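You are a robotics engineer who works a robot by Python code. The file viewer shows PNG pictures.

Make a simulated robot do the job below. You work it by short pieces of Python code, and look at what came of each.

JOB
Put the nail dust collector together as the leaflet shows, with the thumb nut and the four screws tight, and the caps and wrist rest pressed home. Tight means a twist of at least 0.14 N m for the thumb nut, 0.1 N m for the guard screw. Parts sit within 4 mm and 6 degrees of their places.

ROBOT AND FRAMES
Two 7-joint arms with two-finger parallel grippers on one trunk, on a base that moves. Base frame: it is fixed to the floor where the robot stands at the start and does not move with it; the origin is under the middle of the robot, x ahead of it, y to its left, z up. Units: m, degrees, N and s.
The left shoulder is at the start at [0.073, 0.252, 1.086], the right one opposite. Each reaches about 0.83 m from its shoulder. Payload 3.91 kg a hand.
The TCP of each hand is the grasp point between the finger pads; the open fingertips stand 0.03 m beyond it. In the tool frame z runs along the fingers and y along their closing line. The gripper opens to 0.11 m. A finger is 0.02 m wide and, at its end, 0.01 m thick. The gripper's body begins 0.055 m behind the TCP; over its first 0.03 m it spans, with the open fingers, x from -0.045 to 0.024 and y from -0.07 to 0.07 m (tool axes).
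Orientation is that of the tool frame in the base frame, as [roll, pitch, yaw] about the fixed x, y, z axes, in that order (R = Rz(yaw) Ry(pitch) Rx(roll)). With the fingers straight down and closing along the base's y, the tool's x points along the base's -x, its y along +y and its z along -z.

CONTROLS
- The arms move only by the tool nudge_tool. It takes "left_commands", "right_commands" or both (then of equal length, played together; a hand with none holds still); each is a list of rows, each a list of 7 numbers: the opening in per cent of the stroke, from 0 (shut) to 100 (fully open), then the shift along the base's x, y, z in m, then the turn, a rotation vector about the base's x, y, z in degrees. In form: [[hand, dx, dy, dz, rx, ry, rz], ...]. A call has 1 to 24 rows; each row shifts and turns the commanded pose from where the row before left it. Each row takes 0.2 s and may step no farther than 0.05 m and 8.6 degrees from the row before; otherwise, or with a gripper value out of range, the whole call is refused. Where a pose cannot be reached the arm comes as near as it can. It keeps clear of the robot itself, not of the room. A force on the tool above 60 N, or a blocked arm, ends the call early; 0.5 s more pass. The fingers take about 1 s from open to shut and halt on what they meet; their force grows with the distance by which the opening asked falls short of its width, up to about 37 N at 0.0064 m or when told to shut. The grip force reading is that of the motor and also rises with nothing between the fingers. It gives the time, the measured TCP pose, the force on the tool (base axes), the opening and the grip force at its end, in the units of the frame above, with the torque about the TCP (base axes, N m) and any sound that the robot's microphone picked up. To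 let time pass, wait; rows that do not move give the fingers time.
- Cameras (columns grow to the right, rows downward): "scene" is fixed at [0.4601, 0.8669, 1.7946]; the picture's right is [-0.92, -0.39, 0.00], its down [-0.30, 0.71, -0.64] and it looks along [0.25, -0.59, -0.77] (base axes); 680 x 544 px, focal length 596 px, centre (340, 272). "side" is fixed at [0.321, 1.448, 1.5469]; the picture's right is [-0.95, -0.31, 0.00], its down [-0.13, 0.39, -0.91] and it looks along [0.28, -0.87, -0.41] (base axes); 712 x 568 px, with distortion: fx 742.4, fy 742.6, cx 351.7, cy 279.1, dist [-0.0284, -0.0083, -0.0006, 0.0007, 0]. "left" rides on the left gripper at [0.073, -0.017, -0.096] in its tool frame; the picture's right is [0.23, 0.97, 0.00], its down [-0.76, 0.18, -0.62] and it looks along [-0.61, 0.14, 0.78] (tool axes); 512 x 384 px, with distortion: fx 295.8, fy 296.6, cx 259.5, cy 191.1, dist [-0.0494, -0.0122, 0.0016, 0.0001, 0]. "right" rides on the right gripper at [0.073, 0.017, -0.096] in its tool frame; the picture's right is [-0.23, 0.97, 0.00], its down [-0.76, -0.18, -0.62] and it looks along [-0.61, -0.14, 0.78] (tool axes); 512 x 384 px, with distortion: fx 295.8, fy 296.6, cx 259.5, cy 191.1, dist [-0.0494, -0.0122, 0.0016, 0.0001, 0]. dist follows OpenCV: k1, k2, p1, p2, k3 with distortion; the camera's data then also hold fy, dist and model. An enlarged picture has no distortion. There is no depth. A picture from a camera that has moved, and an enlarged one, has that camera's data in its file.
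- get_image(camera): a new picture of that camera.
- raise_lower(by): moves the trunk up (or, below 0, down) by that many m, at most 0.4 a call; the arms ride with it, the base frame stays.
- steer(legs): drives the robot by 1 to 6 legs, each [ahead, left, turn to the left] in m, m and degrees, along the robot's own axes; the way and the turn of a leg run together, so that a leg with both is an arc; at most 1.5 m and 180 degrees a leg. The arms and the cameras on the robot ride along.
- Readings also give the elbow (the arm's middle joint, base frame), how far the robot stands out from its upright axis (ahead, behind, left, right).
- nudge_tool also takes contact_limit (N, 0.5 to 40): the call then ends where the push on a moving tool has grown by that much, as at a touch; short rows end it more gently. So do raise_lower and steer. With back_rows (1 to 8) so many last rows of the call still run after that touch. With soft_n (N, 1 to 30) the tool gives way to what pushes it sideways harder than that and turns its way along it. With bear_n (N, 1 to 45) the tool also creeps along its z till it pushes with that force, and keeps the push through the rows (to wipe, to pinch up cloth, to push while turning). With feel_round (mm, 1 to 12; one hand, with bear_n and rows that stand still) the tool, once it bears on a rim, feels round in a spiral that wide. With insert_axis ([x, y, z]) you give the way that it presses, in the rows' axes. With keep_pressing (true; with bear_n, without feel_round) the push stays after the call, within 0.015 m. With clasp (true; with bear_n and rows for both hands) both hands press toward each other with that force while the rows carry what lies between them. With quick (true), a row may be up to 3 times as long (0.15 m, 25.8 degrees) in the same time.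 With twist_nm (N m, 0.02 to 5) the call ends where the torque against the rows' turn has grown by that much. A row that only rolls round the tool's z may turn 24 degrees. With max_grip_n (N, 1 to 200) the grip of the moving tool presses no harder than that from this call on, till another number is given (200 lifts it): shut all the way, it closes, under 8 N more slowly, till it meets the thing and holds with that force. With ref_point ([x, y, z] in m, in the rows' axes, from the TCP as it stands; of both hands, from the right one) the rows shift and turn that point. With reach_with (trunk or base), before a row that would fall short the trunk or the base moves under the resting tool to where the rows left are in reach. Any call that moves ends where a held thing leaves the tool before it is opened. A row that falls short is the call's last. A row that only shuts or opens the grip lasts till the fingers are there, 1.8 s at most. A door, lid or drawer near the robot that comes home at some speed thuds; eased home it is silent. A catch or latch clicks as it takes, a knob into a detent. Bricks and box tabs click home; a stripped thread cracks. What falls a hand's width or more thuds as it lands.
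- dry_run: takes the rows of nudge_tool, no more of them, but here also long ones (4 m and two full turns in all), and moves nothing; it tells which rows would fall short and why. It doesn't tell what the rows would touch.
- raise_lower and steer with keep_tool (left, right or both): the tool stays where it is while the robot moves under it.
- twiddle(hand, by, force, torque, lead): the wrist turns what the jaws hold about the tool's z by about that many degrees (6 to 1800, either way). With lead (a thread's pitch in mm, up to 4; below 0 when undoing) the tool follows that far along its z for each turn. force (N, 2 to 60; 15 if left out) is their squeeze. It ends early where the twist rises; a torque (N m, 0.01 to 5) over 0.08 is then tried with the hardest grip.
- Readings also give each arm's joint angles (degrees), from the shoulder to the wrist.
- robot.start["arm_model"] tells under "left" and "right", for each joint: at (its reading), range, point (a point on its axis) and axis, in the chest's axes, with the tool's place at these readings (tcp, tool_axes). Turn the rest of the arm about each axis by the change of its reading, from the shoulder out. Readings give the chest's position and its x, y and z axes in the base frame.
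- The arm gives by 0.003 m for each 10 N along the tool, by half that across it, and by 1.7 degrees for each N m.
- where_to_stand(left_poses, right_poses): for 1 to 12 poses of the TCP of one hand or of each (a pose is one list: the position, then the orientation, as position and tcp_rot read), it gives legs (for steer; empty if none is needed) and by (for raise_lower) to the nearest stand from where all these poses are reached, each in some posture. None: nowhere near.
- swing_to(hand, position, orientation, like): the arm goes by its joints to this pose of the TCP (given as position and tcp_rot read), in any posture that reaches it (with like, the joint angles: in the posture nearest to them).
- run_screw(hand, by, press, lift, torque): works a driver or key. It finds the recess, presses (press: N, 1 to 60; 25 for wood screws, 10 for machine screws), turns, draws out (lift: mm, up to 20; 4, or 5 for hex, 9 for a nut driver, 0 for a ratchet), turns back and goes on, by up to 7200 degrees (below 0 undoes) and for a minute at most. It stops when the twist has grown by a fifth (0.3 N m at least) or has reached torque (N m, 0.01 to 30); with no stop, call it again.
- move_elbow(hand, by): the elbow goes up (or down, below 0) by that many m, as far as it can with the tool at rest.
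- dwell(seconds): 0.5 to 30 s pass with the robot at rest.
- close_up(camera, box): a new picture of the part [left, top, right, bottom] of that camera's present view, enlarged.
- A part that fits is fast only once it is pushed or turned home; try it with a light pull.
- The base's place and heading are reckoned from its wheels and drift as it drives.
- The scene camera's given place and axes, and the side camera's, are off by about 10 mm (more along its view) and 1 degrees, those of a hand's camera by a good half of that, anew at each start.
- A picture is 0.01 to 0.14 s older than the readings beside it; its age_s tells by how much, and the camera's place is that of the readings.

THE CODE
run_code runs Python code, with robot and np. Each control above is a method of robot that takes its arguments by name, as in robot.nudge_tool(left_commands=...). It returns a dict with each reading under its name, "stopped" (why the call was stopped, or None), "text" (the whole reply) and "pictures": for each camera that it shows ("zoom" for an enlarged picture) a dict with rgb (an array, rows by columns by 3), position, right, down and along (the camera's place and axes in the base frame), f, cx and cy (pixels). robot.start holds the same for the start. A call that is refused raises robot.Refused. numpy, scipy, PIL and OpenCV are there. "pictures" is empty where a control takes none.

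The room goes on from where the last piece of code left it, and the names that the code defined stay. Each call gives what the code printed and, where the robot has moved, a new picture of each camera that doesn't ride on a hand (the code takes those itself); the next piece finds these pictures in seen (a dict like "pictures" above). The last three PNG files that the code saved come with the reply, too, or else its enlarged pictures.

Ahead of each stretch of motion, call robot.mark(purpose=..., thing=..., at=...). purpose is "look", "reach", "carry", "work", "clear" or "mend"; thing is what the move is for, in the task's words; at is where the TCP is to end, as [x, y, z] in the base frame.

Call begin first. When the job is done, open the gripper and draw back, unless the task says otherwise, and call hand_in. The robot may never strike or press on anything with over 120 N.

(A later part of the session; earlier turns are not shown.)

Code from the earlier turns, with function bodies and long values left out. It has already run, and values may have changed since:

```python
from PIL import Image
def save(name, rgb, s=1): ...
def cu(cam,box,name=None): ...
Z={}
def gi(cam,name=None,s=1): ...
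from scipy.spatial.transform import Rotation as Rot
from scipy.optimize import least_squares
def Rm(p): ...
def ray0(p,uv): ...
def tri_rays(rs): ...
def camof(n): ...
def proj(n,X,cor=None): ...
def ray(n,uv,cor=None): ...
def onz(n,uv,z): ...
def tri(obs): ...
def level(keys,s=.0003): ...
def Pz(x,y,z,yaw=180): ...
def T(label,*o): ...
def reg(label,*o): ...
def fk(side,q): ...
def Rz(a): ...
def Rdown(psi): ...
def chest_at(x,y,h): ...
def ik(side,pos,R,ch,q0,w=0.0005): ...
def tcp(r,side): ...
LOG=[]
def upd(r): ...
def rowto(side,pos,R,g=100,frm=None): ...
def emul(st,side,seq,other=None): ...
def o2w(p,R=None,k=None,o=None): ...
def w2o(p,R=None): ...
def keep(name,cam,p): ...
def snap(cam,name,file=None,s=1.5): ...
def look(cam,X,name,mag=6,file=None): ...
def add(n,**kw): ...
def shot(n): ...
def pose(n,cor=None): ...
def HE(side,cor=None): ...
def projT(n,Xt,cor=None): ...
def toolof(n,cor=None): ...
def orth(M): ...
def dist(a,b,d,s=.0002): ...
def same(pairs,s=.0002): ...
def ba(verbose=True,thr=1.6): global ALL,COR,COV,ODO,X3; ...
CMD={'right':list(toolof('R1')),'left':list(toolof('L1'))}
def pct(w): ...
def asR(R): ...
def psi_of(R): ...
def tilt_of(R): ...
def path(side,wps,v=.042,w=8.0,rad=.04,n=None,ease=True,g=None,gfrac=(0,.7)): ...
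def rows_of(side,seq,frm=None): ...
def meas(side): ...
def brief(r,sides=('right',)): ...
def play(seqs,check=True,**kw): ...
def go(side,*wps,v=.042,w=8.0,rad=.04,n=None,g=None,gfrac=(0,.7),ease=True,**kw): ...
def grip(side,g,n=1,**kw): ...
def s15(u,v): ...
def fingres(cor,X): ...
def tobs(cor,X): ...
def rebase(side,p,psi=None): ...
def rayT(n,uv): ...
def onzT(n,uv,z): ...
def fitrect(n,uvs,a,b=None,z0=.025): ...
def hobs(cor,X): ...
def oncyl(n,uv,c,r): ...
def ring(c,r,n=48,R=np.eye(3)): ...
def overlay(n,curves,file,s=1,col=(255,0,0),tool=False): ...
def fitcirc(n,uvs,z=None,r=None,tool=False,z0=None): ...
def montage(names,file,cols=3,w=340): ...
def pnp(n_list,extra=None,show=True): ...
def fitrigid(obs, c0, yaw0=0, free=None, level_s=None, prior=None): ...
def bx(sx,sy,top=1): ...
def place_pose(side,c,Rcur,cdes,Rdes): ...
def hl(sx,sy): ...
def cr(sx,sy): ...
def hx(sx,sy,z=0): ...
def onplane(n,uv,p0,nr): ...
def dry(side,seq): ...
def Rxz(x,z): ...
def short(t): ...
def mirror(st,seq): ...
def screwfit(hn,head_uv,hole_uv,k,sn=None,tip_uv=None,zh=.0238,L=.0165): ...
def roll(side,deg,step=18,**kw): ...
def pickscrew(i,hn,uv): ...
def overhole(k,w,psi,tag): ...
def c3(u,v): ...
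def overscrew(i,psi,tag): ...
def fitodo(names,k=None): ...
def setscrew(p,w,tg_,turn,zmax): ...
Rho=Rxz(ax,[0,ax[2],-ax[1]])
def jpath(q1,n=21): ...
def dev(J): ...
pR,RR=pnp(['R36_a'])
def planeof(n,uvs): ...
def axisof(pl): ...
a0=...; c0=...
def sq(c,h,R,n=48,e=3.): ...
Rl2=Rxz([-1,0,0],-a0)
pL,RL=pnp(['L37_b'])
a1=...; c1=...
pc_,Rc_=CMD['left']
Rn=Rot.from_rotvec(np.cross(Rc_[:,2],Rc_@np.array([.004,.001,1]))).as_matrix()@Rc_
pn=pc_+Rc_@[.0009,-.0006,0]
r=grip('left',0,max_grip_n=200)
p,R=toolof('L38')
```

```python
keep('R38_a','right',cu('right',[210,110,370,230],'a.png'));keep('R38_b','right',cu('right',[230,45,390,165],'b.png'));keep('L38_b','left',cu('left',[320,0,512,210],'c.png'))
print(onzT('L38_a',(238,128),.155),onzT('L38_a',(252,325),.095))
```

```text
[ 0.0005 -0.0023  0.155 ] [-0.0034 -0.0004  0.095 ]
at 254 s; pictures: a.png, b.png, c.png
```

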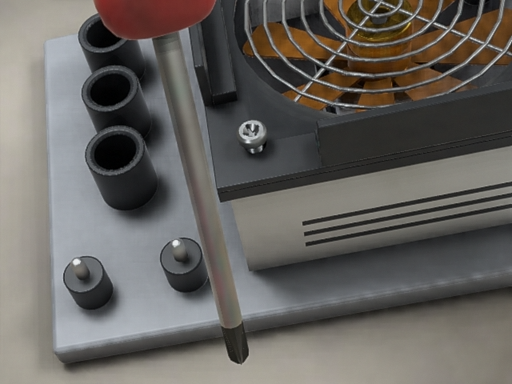

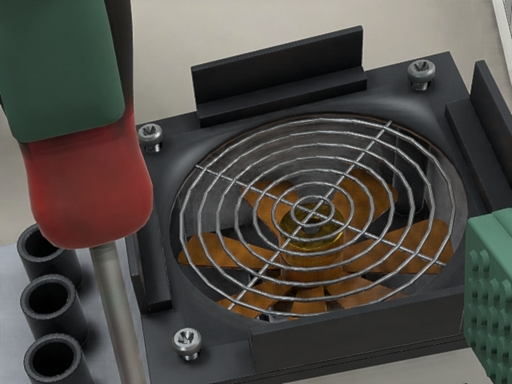

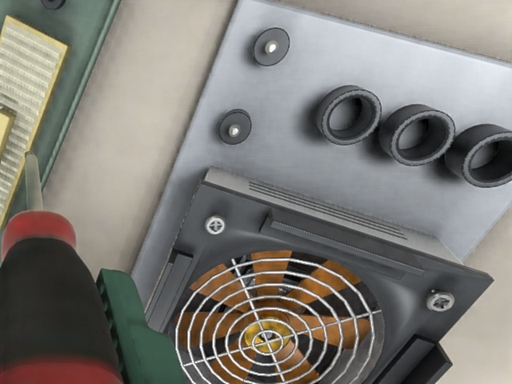

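```python
add('R38_a',hB=(252,130),tube1=(115,150),tube2=(111,88),pin1=(176,243),pin2=(77,263));add('R38_b',hB=(187,338),hC=(422,68),hD=(149,130))
add('L38_b',hB=(215,225),hD=(441,302),pin1=(233,131),pin2=(270,47),tube1=(350,115),tube2=(421,138))
pL,RL=pnp(['L38_b']);pR,RR=pnp(['R38_a','R38_b'])
pl1=planeof('L38_a',[(238,128),(252,325)]); pl2=planeof('R38_a',[(166,42),(233,326)])
c2,a2=axisof([pl1,pl2]); tipw=onplane('R38_a',(241,364),*pl1); colw=onplane('R38_a',(166,42),*pl1)
print('tip',(RL.T@(tipw-pL)*1e3).round(1),'collar',(RL.T@(colw-pL)*1e3).round(1),RL.T@a2)
for uv in[(17,143),(126,121)]: print((RL.T@(onplane('R38_b',uv,pL+RL@[0,-.0235,0],RL[:,1])-pL)*1e3).round(1))
```

```text
res [ 0.9 -0.3  0.1 -0.4  0.   1.9  0.3 -0.7 -0.3 -0.2 -1.  -0.5 -0.3  1.  -0.6 -0.7 -0.4 -0.7] 
tool [0.6609 0.37   1.1292] psi -0.48 [ -0.82 -20.69] vs cmd [ 1.1  0.3 -0.7]
res [-0.  -0.7  1.3  0.8 -0.8  0.2 -1.8 -0.1 -0.3  0.6 -0.4  0.2  1.  -2.3  0.5  0.8  0.5 -0.2  0.3 -0.4 -1.   1. ] 
tool [0.6605 0.2601 1.1171] psi -89.87 [ 0.05 53.84] vs cmd [ 0.4 -0.8 -0.9]
tip [  0.1  -2.3 162.9] collar [ 0.7 -1.3 64.5] [ 0.0081  0.0096 -0.9999]
[  9.5 -23.5  30.4]
[-10.7 -23.5  30.8]
at 254 s; pictures: none, as the robot has not moved
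```

```python
TIP=np.array([.0003,-.0022,.163])
def tippose(X,psi): R=Rdown(psi); return np.array(X)-R@TIP,R
CMD['left']=[pL.copy(),RL.copy()]; rebase('right',pR)
h=X3['hB']
pa,Ra=tippose(h+[0,-.005,.04],110); pb,Rb=tippose(h+[0,0,.007],120)
robot.mark(purpose='carry',thing='screwdriver',at=w2o(pb).tolist())
go('left',(pa,Ra),(pb,Rb),v=.02,w=8,rad=.015)
def seetip(k,tag):
    h=X3['h'+k]; look('left',h+[0,0,.003],'L'+tag,mag=6,file='a.png');look('right',h+[0,0,.003],'R'+tag,mag=6,file='b.png');look('side',h+[0,0,.003],'S'+tag)
    Image.fromarray(Z['S'+tag]['rgb']).crop((256,205,456,365)).resize((600,480),Image.LANCZOS).save('c.png')
seetip('B','39')
```

```text
left t 257.6 p [0.6694 0.4107 1.1221] d [-0.5  1.2  0.6] psi 120.2 tilt [-0.3  0.2] w 0.029 gf 37.3 F [-0.6, -1.1, -0.9] T [-0.01, 0.03, -0.02] q [152, 15, -93, 85, -60, 98, 10]
  >> left joints allow a turn about the tool's z of: [190.0, -170.0]
at 258 s; pictures: scene, side, a.png, b.png, c.png
```

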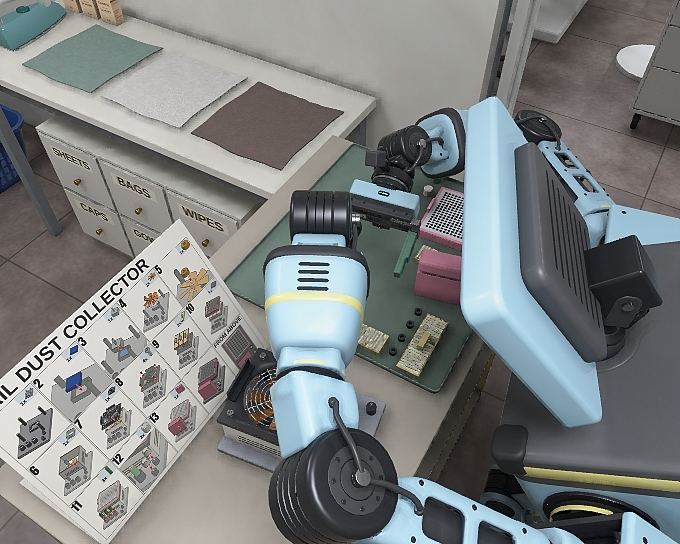

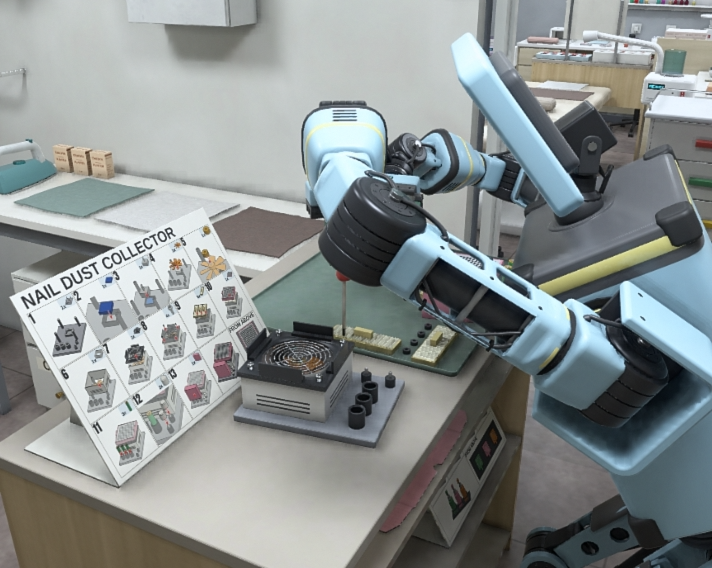

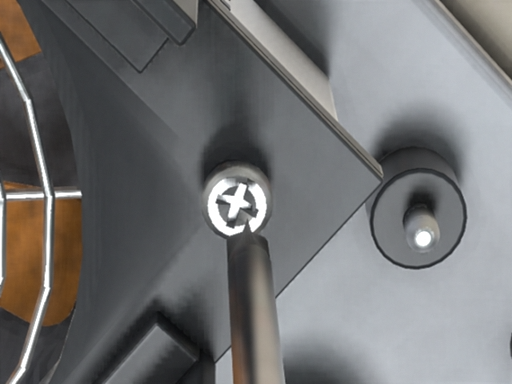

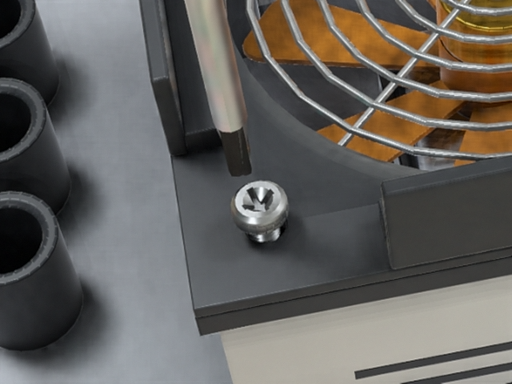

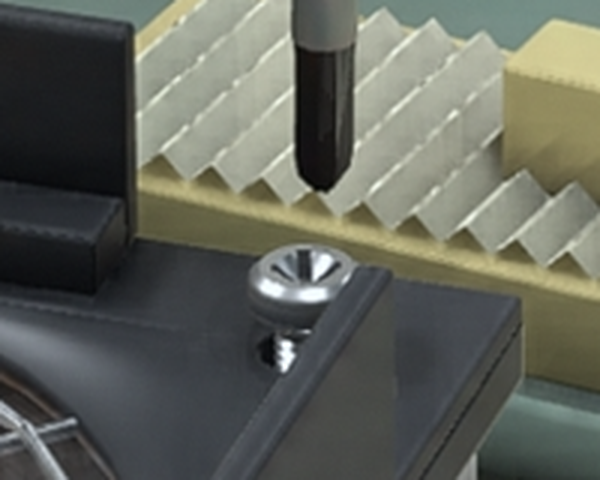

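```python
def tipoff(k,obs,show=True):
    # obs: picture -> (head uv, tip uv); each picture is shifted so that the head falls on its known place
    h=X3['h'+k]
    def f(x): return np.concatenate([(proj(n,h+x)-proj(n,h)-(np.array(t)-hd))*np.linalg.norm(h-Z[n]['position'])/Z[n]['f']*1e3 for n,(hd,t) in obs.items()])
    o=least_squares(f,[0,0,.007],x_scale=.001); print('tip - head (mm)',(o.x*1e3).round(2),'res',o.fun.round(2)); return o.x
d=tipoff('B',{'S39':(c3(302,267),c3(322,190)),'R39':((260,197),(242,175))})
h=X3['hB']; print('left cam predicts tip at',proj('L39',h+d)-proj('L39',h)+[238,207],'model',projT('L39',TIP),proj('L39',h))
add('L39',hB=(238,207),pin1=(423,239),KB=(383,181)); pL,RL=pnp(['L39']); print((RL.T@(h+d-pL)*1e3).round(1))
```

```text
tip - head (mm) [-2.16 -0.48  8.18] res [ 0.28  0.05  0.24 -0.12]
left cam predicts tip at [251.8467 231.2097] model [246.6822 226.6599] [254.3556 189.5383]
res [-0.2 -1.8  2.   2.5 -0.7 -0.6 -2.8  0.   0.4 -0.5 -2.6 -0.1] 
tool [0.6691 0.4096 1.1222] psi 120.24 [-0.25 -0.17] vs cmd [-0.8  0.1  0.7]
[  0.1  -1.6 162.5]
at 258 s; pictures: none, as the robot has not moved
```

```python
TIP=np.array([.0002,-.0018,.1627])
rebase('left',pL)
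go('left',(pL+[.0018,.0003,-.003],))
def screw(k,by=2400,torque=.17):
    robot.mark(purpose='work',thing='guard screw',at=w2o(X3['h'+k]+[0,0,.1627-.006]).tolist())
    r=upd(robot.run_screw(hand='left',by=by,press=10,lift=4,torque=torque)); CMD['left']=list(meas('left')); brief(r,('left',)); return r
r=screw('B')
seetip('B','40')
```

```text
left t 258.1 p [0.6729 0.4107 1.1179] d [ 2.   0.8 -1.3] psi 120.1 tilt [-0.3  0.2] w 0.029 gf 36.8 F [-0.5, 0.5, -1.2] T [-0.02, -0.01, -0.02] q [152, 15, -93, 85, -60, 98, 10]
  >> left joints allow a turn about the tool's z of: [190.0, -170.0]
left t 313.4 p [0.6745 0.4139 1.1127] d [0. 0. 0.] psi -18.8 tilt [0.1 0.4] w 0.0289 gf 36.7 F [-0.1, 0.2, -0.8] T [0.03, -0.01, -0.02] q [133, 12, -68, 85, -79, 115, -122]
  >> turned: 948.0
at 313 s; pictures: scene, side, a.png, b.png, c.png
```

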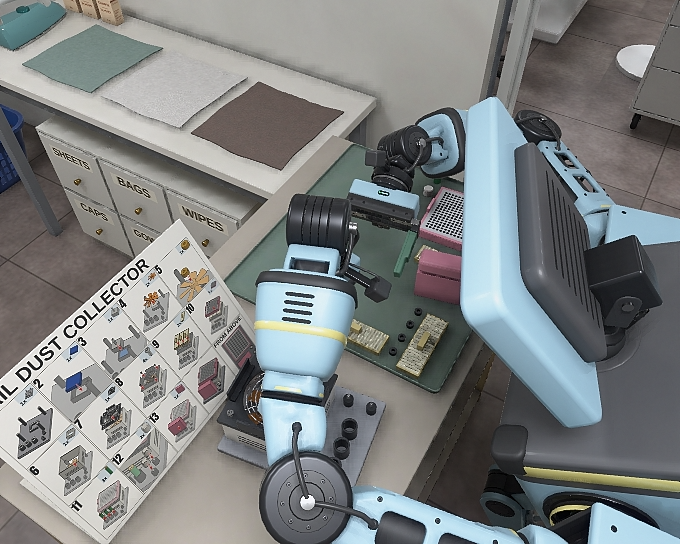

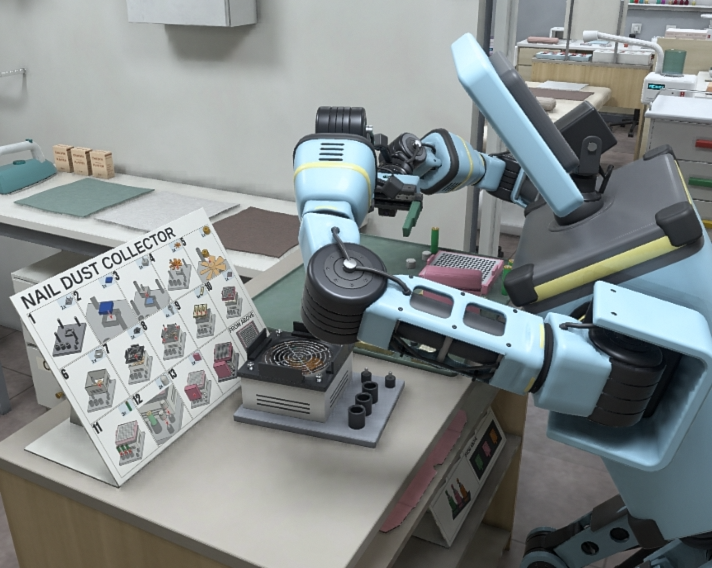

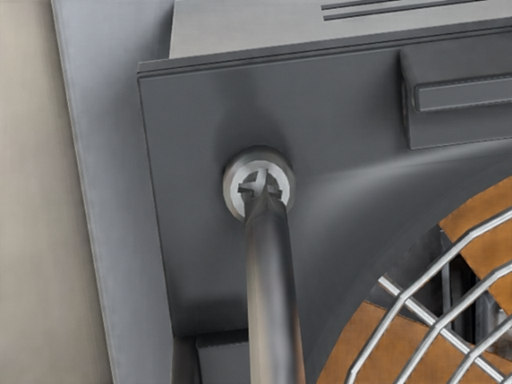

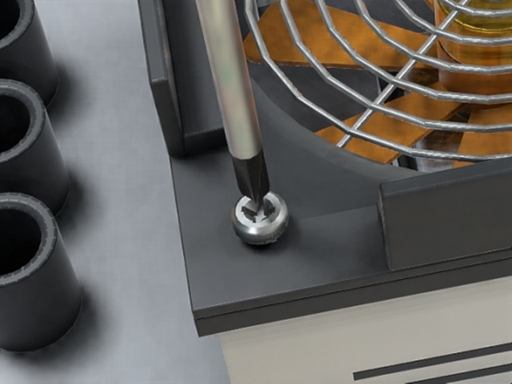

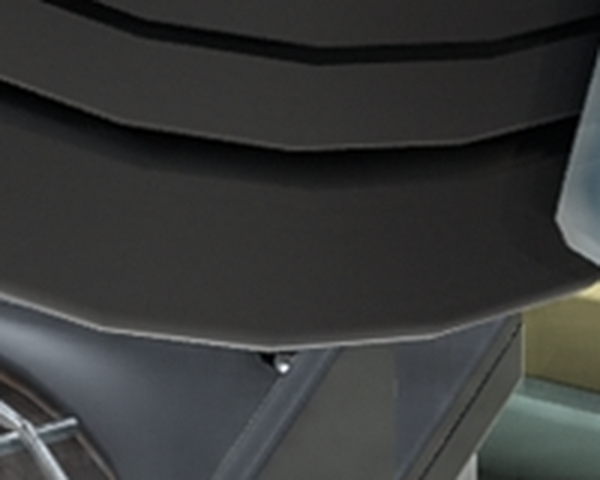

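```python
r=screw('B'); print(r['text'][-400:])
seetip('B','41')
```

```text
left t 353.2 p [0.6724 0.4129 1.1057] d [0. 0. 0.] psi 54.4 tilt [-0.3  0.2] w 0.0289 gf 37.1 F [0.1, -0.4, 0.0] T [-0.07, 0.04, -0.01] q [142, 15, -82, 86, -69, 104, -52]
  >> turned: 849.0 | stopped: the twist has grown
, 58.5, -71.7, 112.8, -39.7, 49.3, -45.0]
right_elbow: [0.4621, -0.1495, 1.0926]
trunk travel left (down, up): [-0.35, 0.164]
robot x, y, heading: [0.1856, 0.3641, 0.7]
stands out: [0.54, 0.306, 0.377, 0.595]
chest position: [0.2413, 0.3659, 1.0968]
chest axes: [[0.8597, 0.0103, -0.5108], [-0.0119, 0.9999, 0.0001], [0.5107, 0.006, 0.8597]]
stops so far: 1
turned: 849.0
stopped: the twist has grown
at 353 s; pictures: scene, side, a.png, b.png, c.png
```

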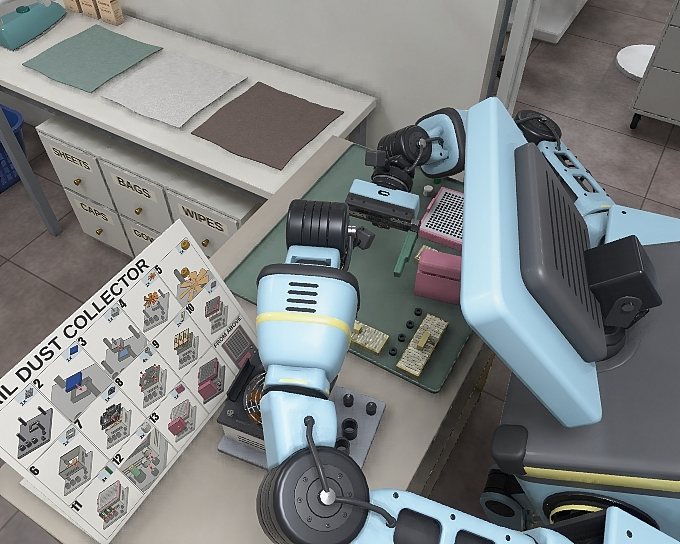

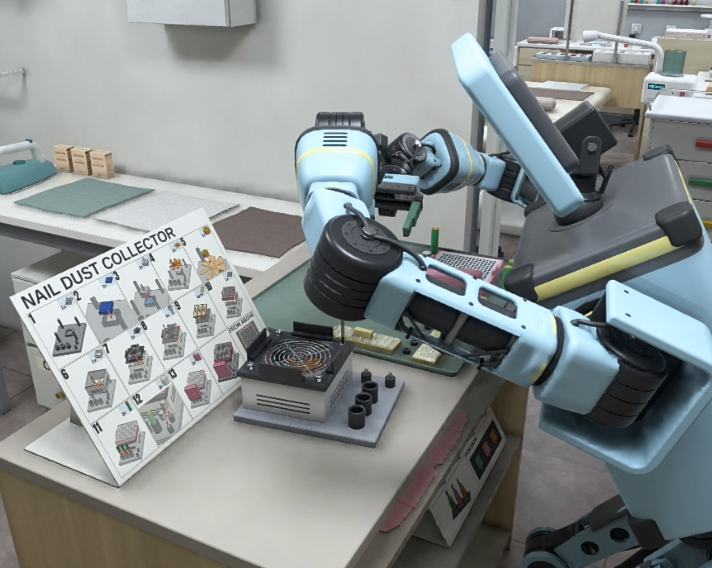

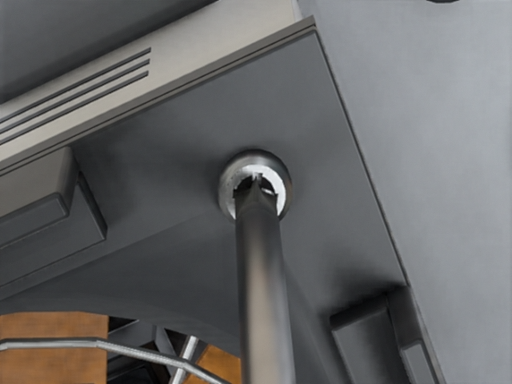

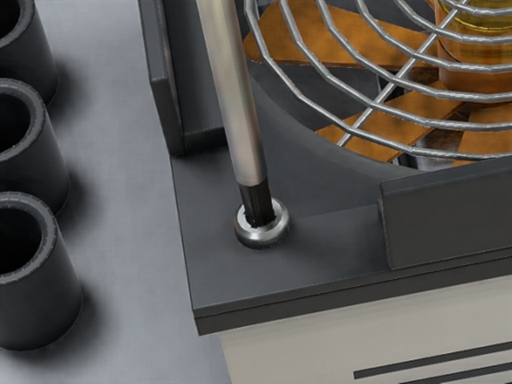

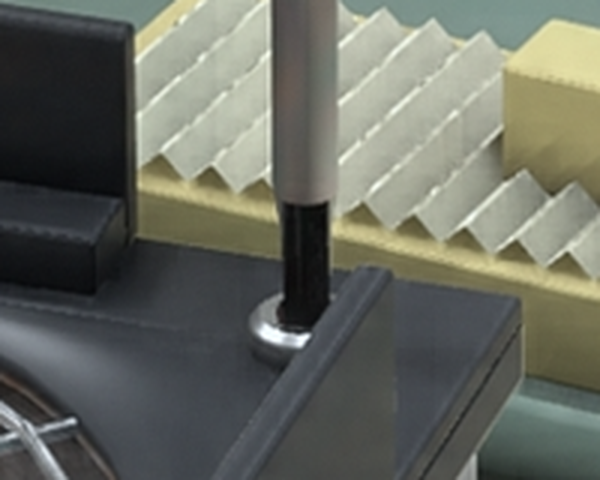

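```python
p,R=CMD['left']; psi0=psi_of(R)
r=play({'left':[(p,R,0)]*4+[(p,R@Rz(1.5*(i+1)),0) for i in range(16)]},check=False,bear_n=10,twist_nm=.13)
print(psi0-psi_of(meas('left')[1]))
```

```text
left t 356.2 p [0.6717 0.4126 1.1053] d [0. 0. 0.] psi 44.3 tilt [0.3 0.3] w 0.0289 gf 36.6 F [0.3, 0.3, -0.1] T [0.0, 0.0, 0.05] q [141, 15, -81, 87, -71, 105, -61]
  >> left joints allow a turn about the tool's z of: [110.0, -250.0] | stopped in row 13 (left hand): the torque grew by the amount asked; the commanded pose is now the measured one
10.100000000000001
at 356 s; pictures: scene, side
```

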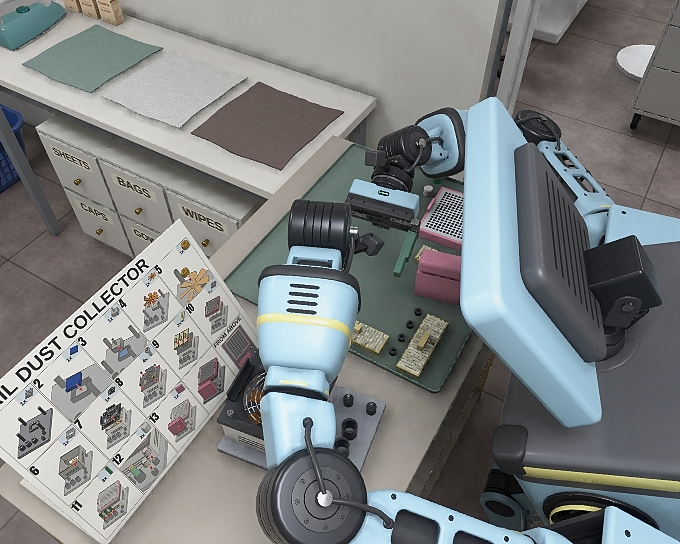

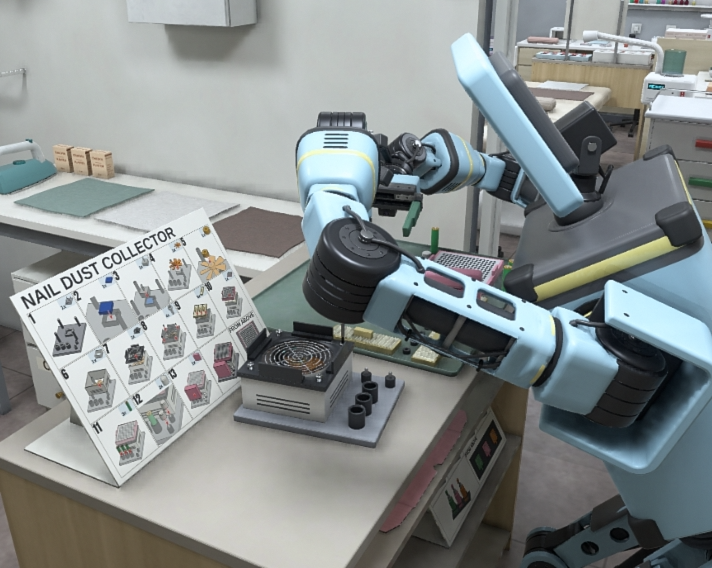

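```python
def toscrew(k,psi,tag,zc=.972):
    p,R=CMD['left']; tp=p+R@TIP; h=X3['h'+k]; ps0=psi_of(R)
    pb,Rb=tippose(h+[0,0,.0065],psi)
    dpsi=(psi-ps0)%360; dpsi=dpsi if dpsi<330 else dpsi-360
    robot.mark(purpose='carry',thing='screwdriver',at=w2o(pb).tolist())
    wps=[(p+[0,0,.009],R),tippose([tp[0],tp[1],zc],ps0+.08*dpsi),tippose([.5*(tp[0]+h[0]),.5*(tp[1]+h[1]),zc],ps0+.52*dpsi),tippose([h[0],h[1],zc],psi-.04*dpsi),(pb,Rb)]
    go('left',*wps,v=.022,w=8,rad=.01)
    seetip(k,tag)
toscrew('C',120,'42')
```

```text
left t 359.0 p [0.7854 0.5246 1.1215] d [ 0.3 -0.6  0.8] psi 120.0 tilt [0.1 0. ] w 0.0289 gf 36.9 F [-0.3, -0.8, -1.5] T [-0.02, 0.0, 0.02] q [146, 19, -95, 63, -70, 104, -16]
  >> left joints allow a turn about the tool's z of: [150.0, -200.0]
at 359 s; pictures: scene, side, a.png, b.png, c.png
```

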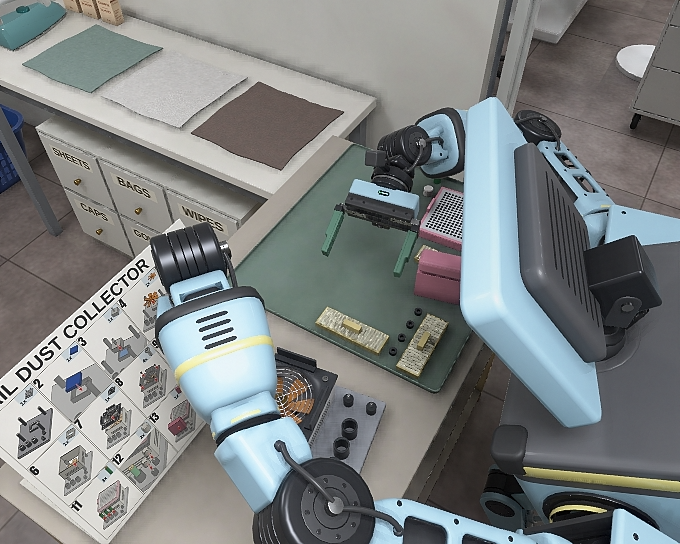

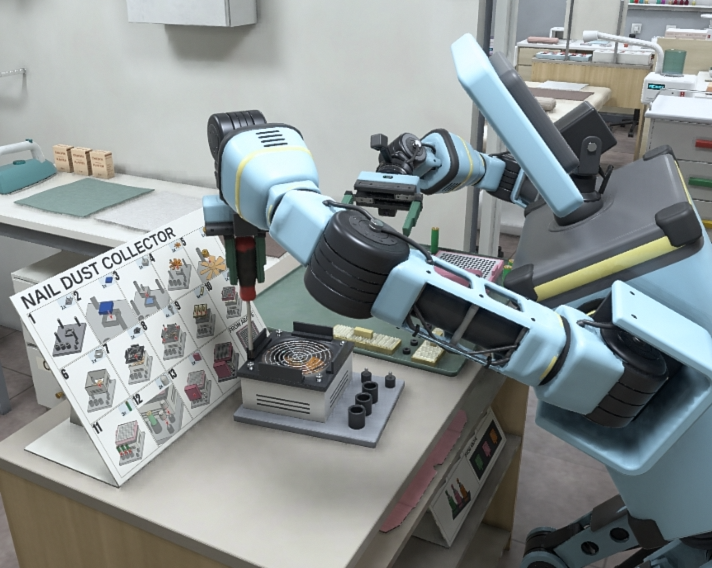

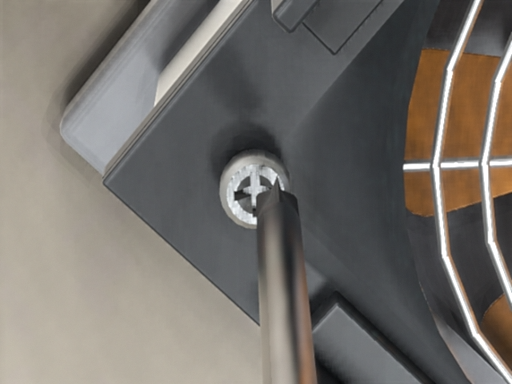

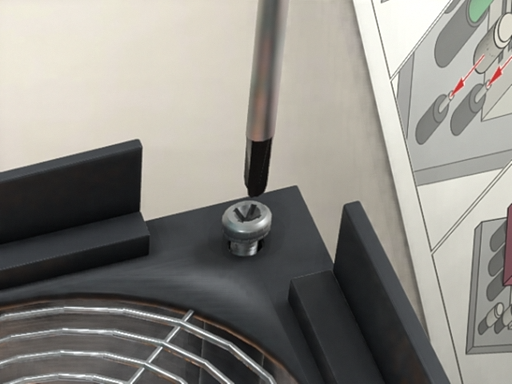

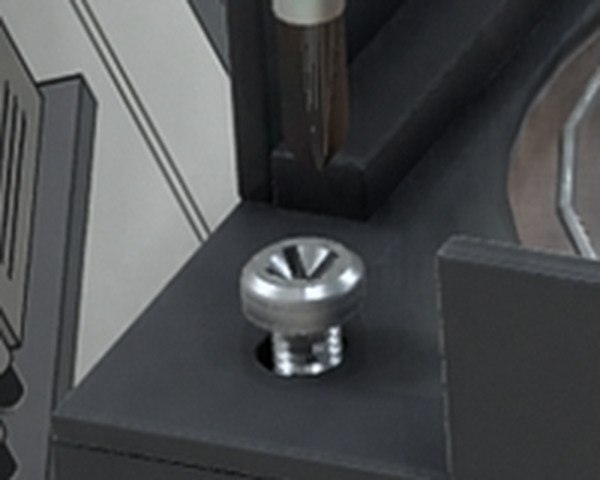

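```python
d=tipoff('C',{'S42':(c3(302,262),c3(320,168)),'R42':((247,212),(256,196)),'L42':((254,192),(277,188))})
d=tipoff('C',{'S42':(c3(302,262),c3(320,168)),'R42':((247,212),(256,196))})
print(projT('L42',TIP),onzT('L42',(277,188),.1627),onzT('L39',(246,232),.1627),onzT('L40',(265,192),.1627),onzT('L41',(256,185),.1627))
add('L42',hC=(254,192),KC=(103,181)); pL,RL=pnp(['L42']); print((RL.T@(X3['hC']+d-pL)*1e3).round(1))
keep('S42b','side',cu('side',[190,215,320,375],'a.png'))
overlay('S42b',[np.array([pL+RL@[0,0,s] for s in np.arange(-.04,.17,.004)])],'a.png',col=(0,255,255))
```

```text
tip - head (mm) [-0.19 -4.3   7.37] res [-0.01 -0.16 -0.48 -0.04 -0.29 -0.4 ]
tip - head (mm) [ 0.07 -4.4   7.23] res [-0.21 -0.13 -0.15  0.1 ]
[270.1844 186.6158] [ 0.0002 -0.0008  0.1627] [-0.0004 -0.0022  0.1627] [ 0.0004 -0.0013  0.1627] [ 0.0006 -0.0009  0.1627]
res [ 1.  -1.3 -0.9  1.  -0.3 -0.3  0.2  0.3 -0.5  0. ] 
tool [0.7854 0.5216 1.1224] psi 120.08 [0.07 0.03] vs cmd [ 0.2 -3.6  1.7]
[  0.8  -1.1 163.7]
at 359 s; pictures: a.png
```

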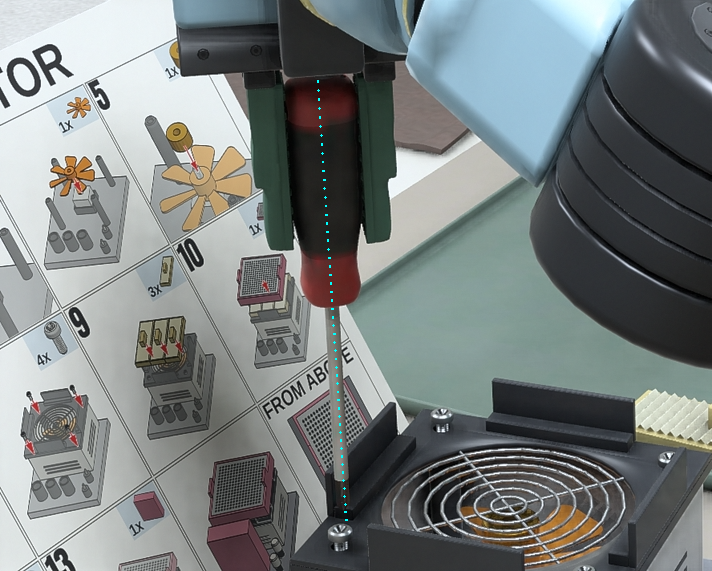

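```python
TIP=np.array([.0004,-.001,.163])
rebase('left',pL)
go('left',(pL+[.0001,.0043,-.002],))
r=screw('C')
if 'stopped' not in r['text'].split('turned')[-1] and len(r['text'].split('turned')[-1].strip().split('\n'))==1: r=screw('C')
seetip('C','43')
```

```text
left t 359.5 p [0.7854 0.5283 1.1189] d [-0.   2.4 -1.5] psi 120.0 tilt [ 0.  -0.1] w 0.0289 gf 36.5 F [-0.2, 0.8, -1.1] T [-0.02, 0.02, -0.01] q [146, 20, -95, 63, -70, 104, -16]
  >> left joints allow a turn about the tool's z of: [150.0, -200.0]
left t 420.4 p [0.7879 0.5279 1.1138] d [0. 0. 0.] psi 1.0 tilt [0.1 0.3] w 0.0289 gf 36.8 F [0.4, -0.7, -0.9] T [-0.01, -0.01, -0.02] q [140, 20, -84, 64, -78, 109, -133]
  >> turned: 745.0
left t 465.5 p [0.7868 0.5274 1.1056] d [0. 0. 0.] psi 91.7 tilt [0.1 0.3] w 0.0289 gf 36.8 F [0.2, 0.1, -0.2] T [-0.03, -0.06, 0.02] q [144, 20, -92, 65, -73, 105, -43]
  >> turned: 919.0 | stopped: the twist has grown
at 466 s; pictures: scene, side, a.png, b.png, c.png
```

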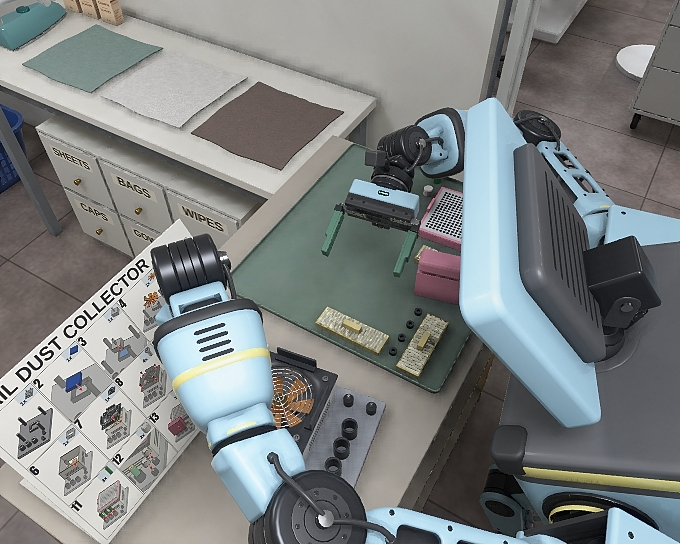

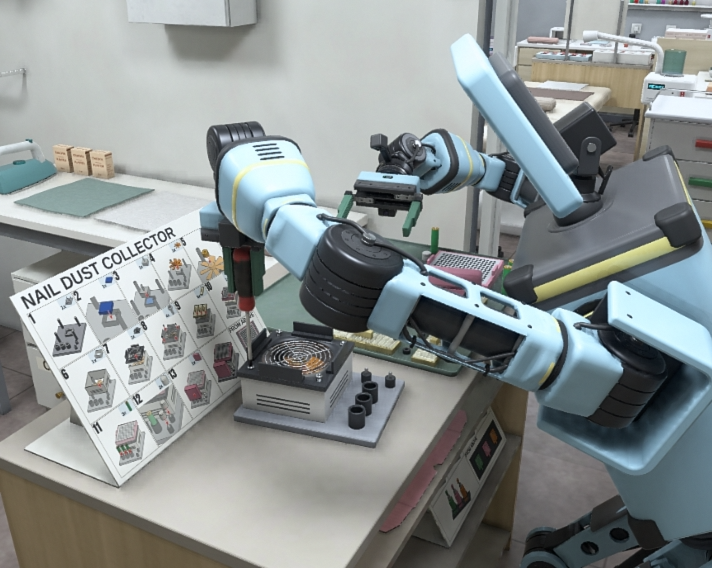

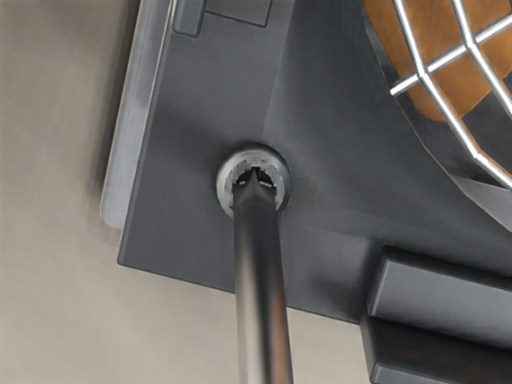

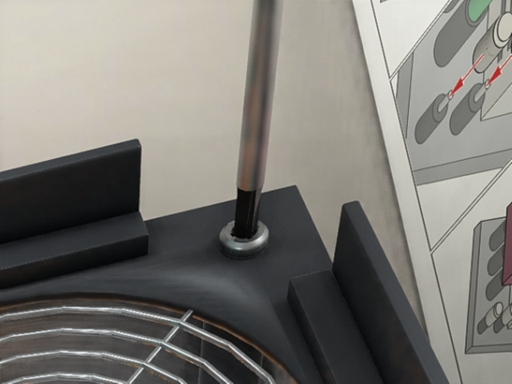

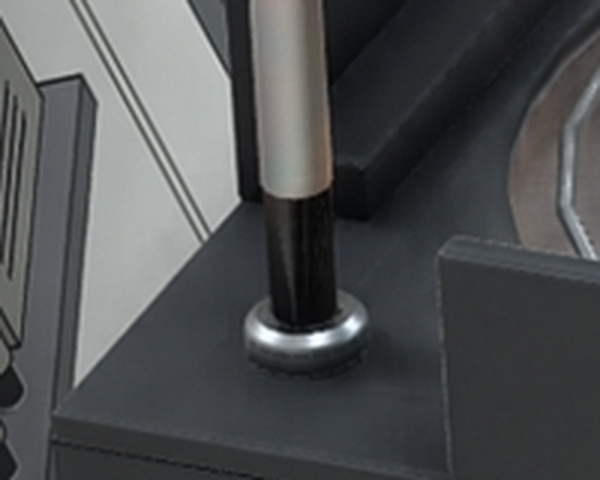

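```python
def intip(k):
    p,R=CMD['left']; q=X3['h'+k]-R@TIP; print('rebase',((q-p)*1e3).round(1)); CMD['left'][0]=np.array([q[0],q[1],p[2]])
intip('C'); toscrew('A',120,'44',zc=.974)
```

```text
rebase [-1.3 -2.   8.9]
left t 467.8 p [0.788  0.4131 1.1209] d [ 2.   2.7 -0.1] psi 119.8 tilt [-0.1 -0. ] w 0.0289 gf 37.2 F [-0.3, -0.3, -0.3] T [-0.02, -0.02, 0.0] q [145, 2, -92, 48, -71, 105, -13]
  >> left joints allow a turn about the tool's z of: [160.0, -190.0]
at 468 s; pictures: scene, side, a.png, b.png, c.png
```

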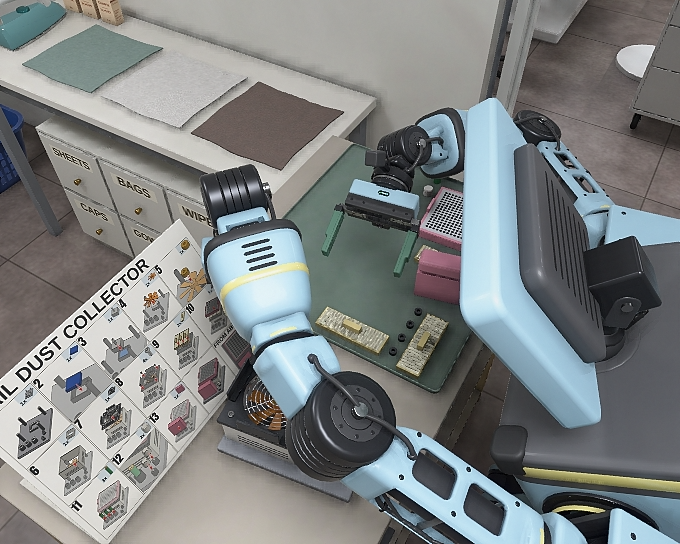

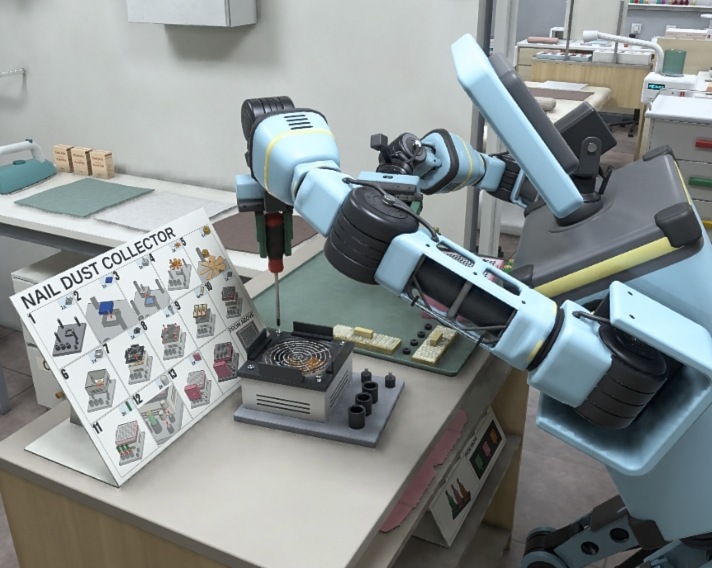

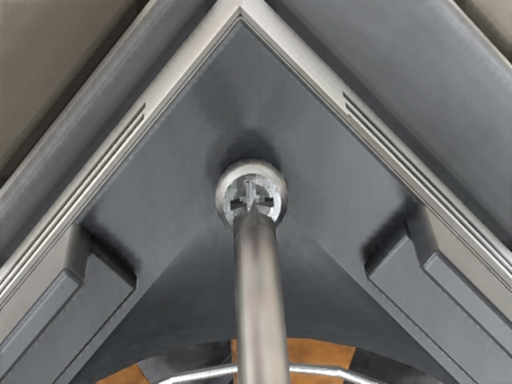

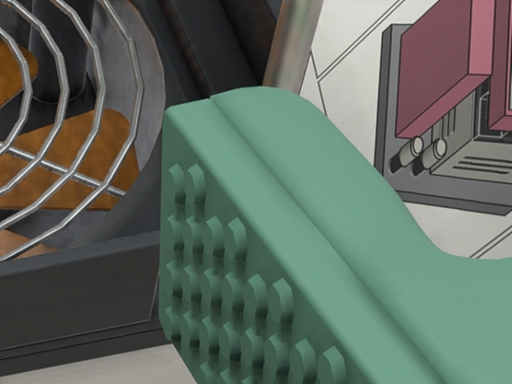

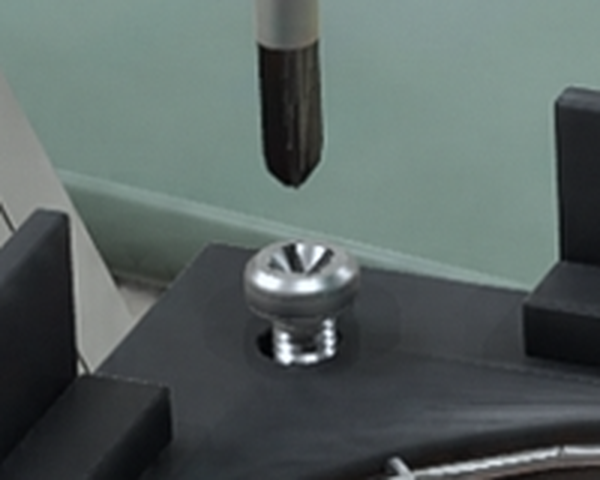

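```python
d=tipoff('A',{'S44':(c3(302,262),c3(295,186)),'L44':((251,200),(254,208))})
def runto(k,d,tag):
    if np.linalg.norm(d[:2])>.001: go('left',(CMD['left'][0]-d*[1,1,0]-[0,0,max(0,d[2]-.005)],))
    for i in range(3):
        r=screw(k); tail=r['text'].split('turned')[-1].strip().split('\n')
        if len([l for l in tail if l.strip()])>1: break
    seetip(k,tag)
runto('A',d,'45')
```

```text
tip - head (mm) [ 0.58 -0.87  7.65] res [ 0.14 -0.02 -0.13 -0.03]
left t 468.2 p [0.7877 0.413  1.1191] d [2.2 1.7 0.8] psi 119.7 tilt [ 0.  -0.1] w 0.0289 gf 37.4 F [-0.1, -0.3, 0.3] T [0.0, -0.04, 0.0] q [145, 2, -92, 48, -71, 105, -13]
  >> left joints allow a turn about the tool's z of: [160.0, -190.0]
left t 530.8 p [0.7885 0.413  1.1136] d [0. 0. 0.] psi 1.5 tilt [ 0.1 -0.1] w 0.0289 gf 37.4 F [0.0, -0.2, -0.7] T [0.01, 0.02, 0.02] q [141, 2, -83, 49, -80, 109, -129]
  >> turned: 746.0
left t 577.2 p [0.7878 0.4133 1.1113] d [0. 0. 0.] psi 21.4 tilt [0.1 0.3] w 0.0289 gf 36.4 F [-0.1, -0.2, -1.0] T [0.03, 0.0, 0.01] q [142, 2, -86, 49, -78, 107, -110]
  >> turned: 913.0
left t 583.1 p [0.7863 0.4123 1.1056] d [0. 0. 0.] psi 175.9 tilt [-0.4 -0.3] w 0.0289 gf 37.5 F [-0.9, 0.3, 0.7] T [0.04, -0.03, -0.05] q [145, 3, -93, 50, -70, 103, 44]
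  >> turned: 7.0 | stopped: the twist has grown
at 583 s; pictures: scene, side, a.png, b.png, c.png
```

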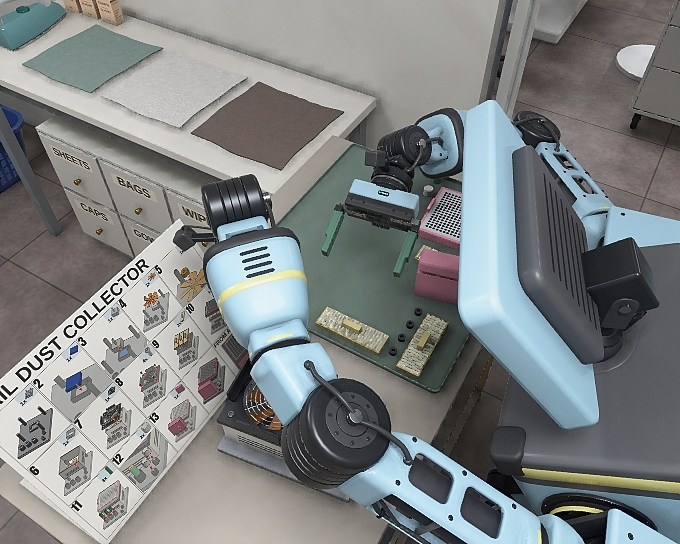

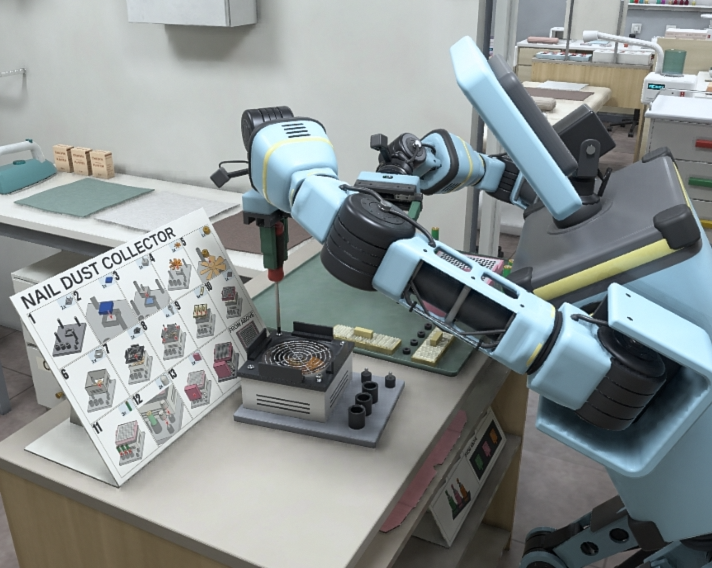

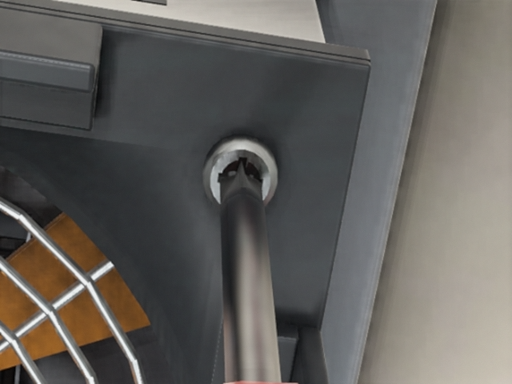

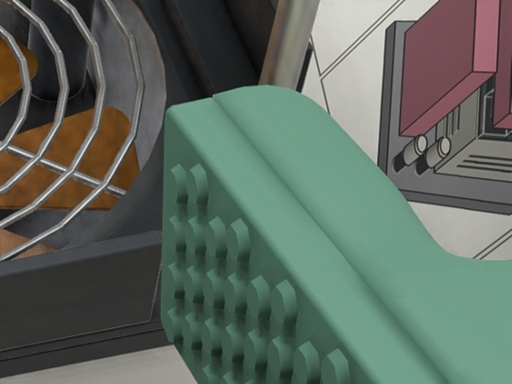

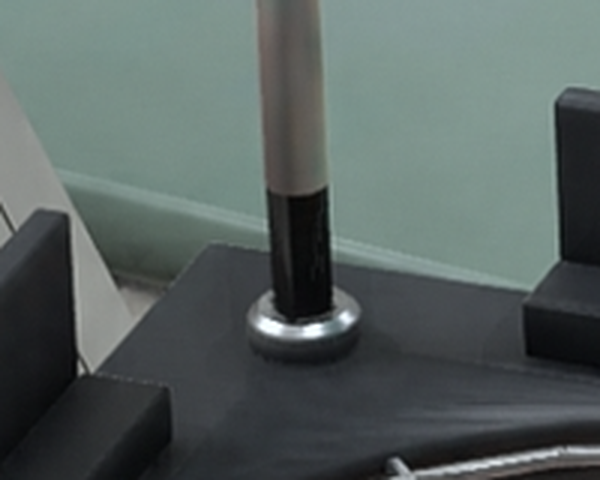

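```python
intip('A'); toscrew('D',170,'46',zc=.972)
```

```text
rebase [ 1.5 -1.9  8.9]
left t 585.8 p [0.6713 0.5273 1.1208] d [ 0.4  2.8 -0.2] psi 170.0 tilt [-0.3 -0.2] w 0.0289 gf 37.2 F [0.6, -0.3, -1.2] T [0.01, -0.02, 0.02] q [150, 33, -90, 95, -64, 103, 54]
  >> left joints allow a turn about the tool's z of: [230.0, -120.0]
at 586 s; pictures: scene, side, a.png, b.png, c.png
```

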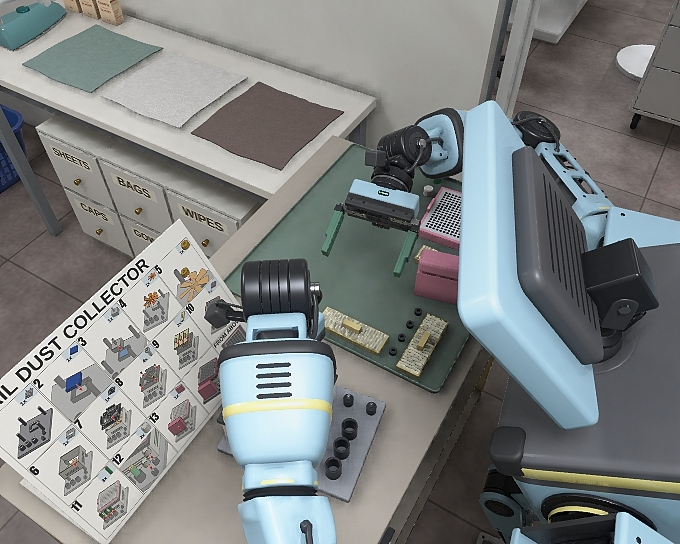

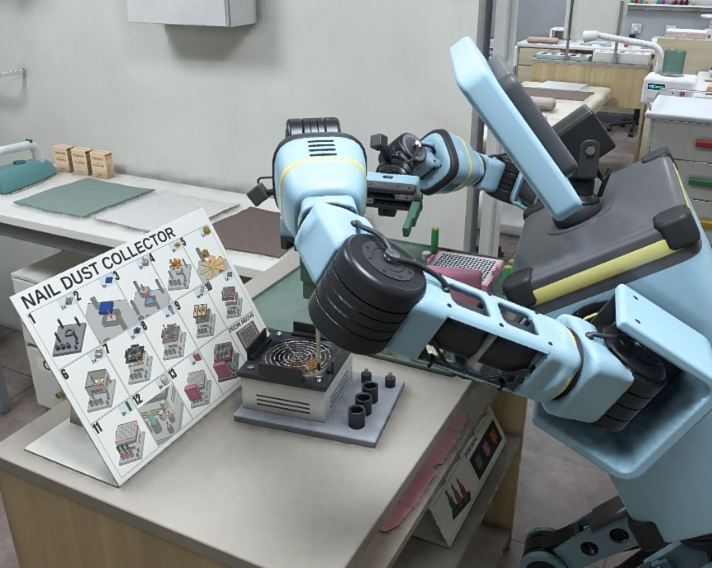

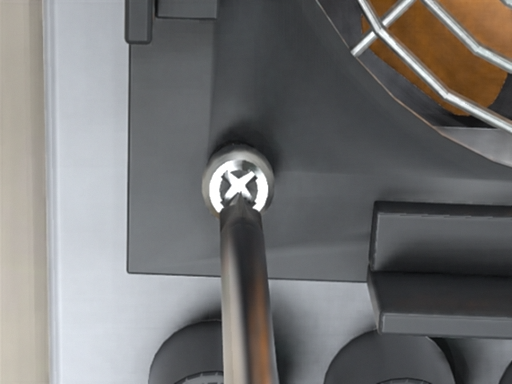

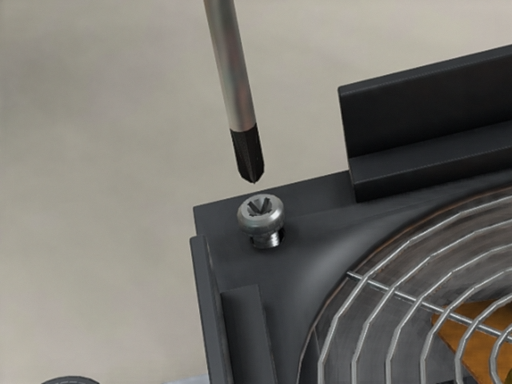

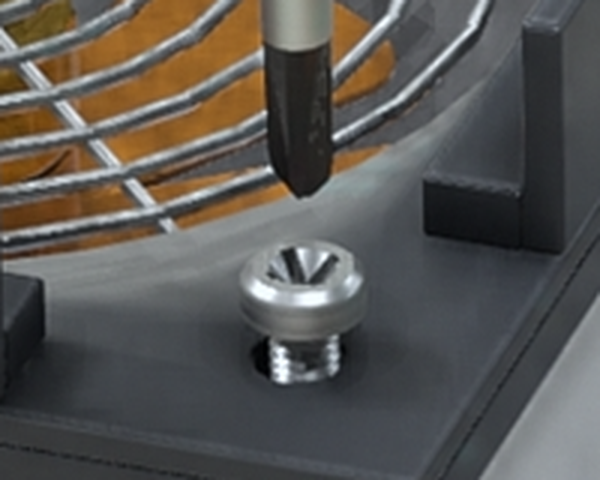

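```python
d=tipoff('D',{'S46':(c3(303,266),c3(302,196)),'L46':((239,188),(240,199)),'R46':((260,206),(253,182))})
runto('D',d,'47')
```

```text
tip - head (mm) [-0.02  0.01  6.79] res [-0.04  0.13  0.02  0.5   0.49 -0.04]
left t 643.6 p [0.6734 0.5273 1.1132] d [0. 0. 0.] psi -8.9 tilt [0.4 0.3] w 0.0289 gf 37.0 F [-0.3, -0.2, -0.5] T [0.03, 0.01, -0.01] q [134, 30, -69, 96, -75, 116, -119]
  >> turned: 918.0
left t 689.2 p [0.6716 0.5265 1.1053] d [0. 0. 0.] psi 82.6 tilt [0.3 0.6] w 0.0289 gf 36.5 F [-0.3, 0.3, 0.7] T [0.0, -0.05, 0.01] q [144, 33, -84, 97, -68, 106, -30]
  >> turned: 829.0 | stopped: the twist has grown
at 689 s; pictures: scene, side, a.png, b.png, c.png
```

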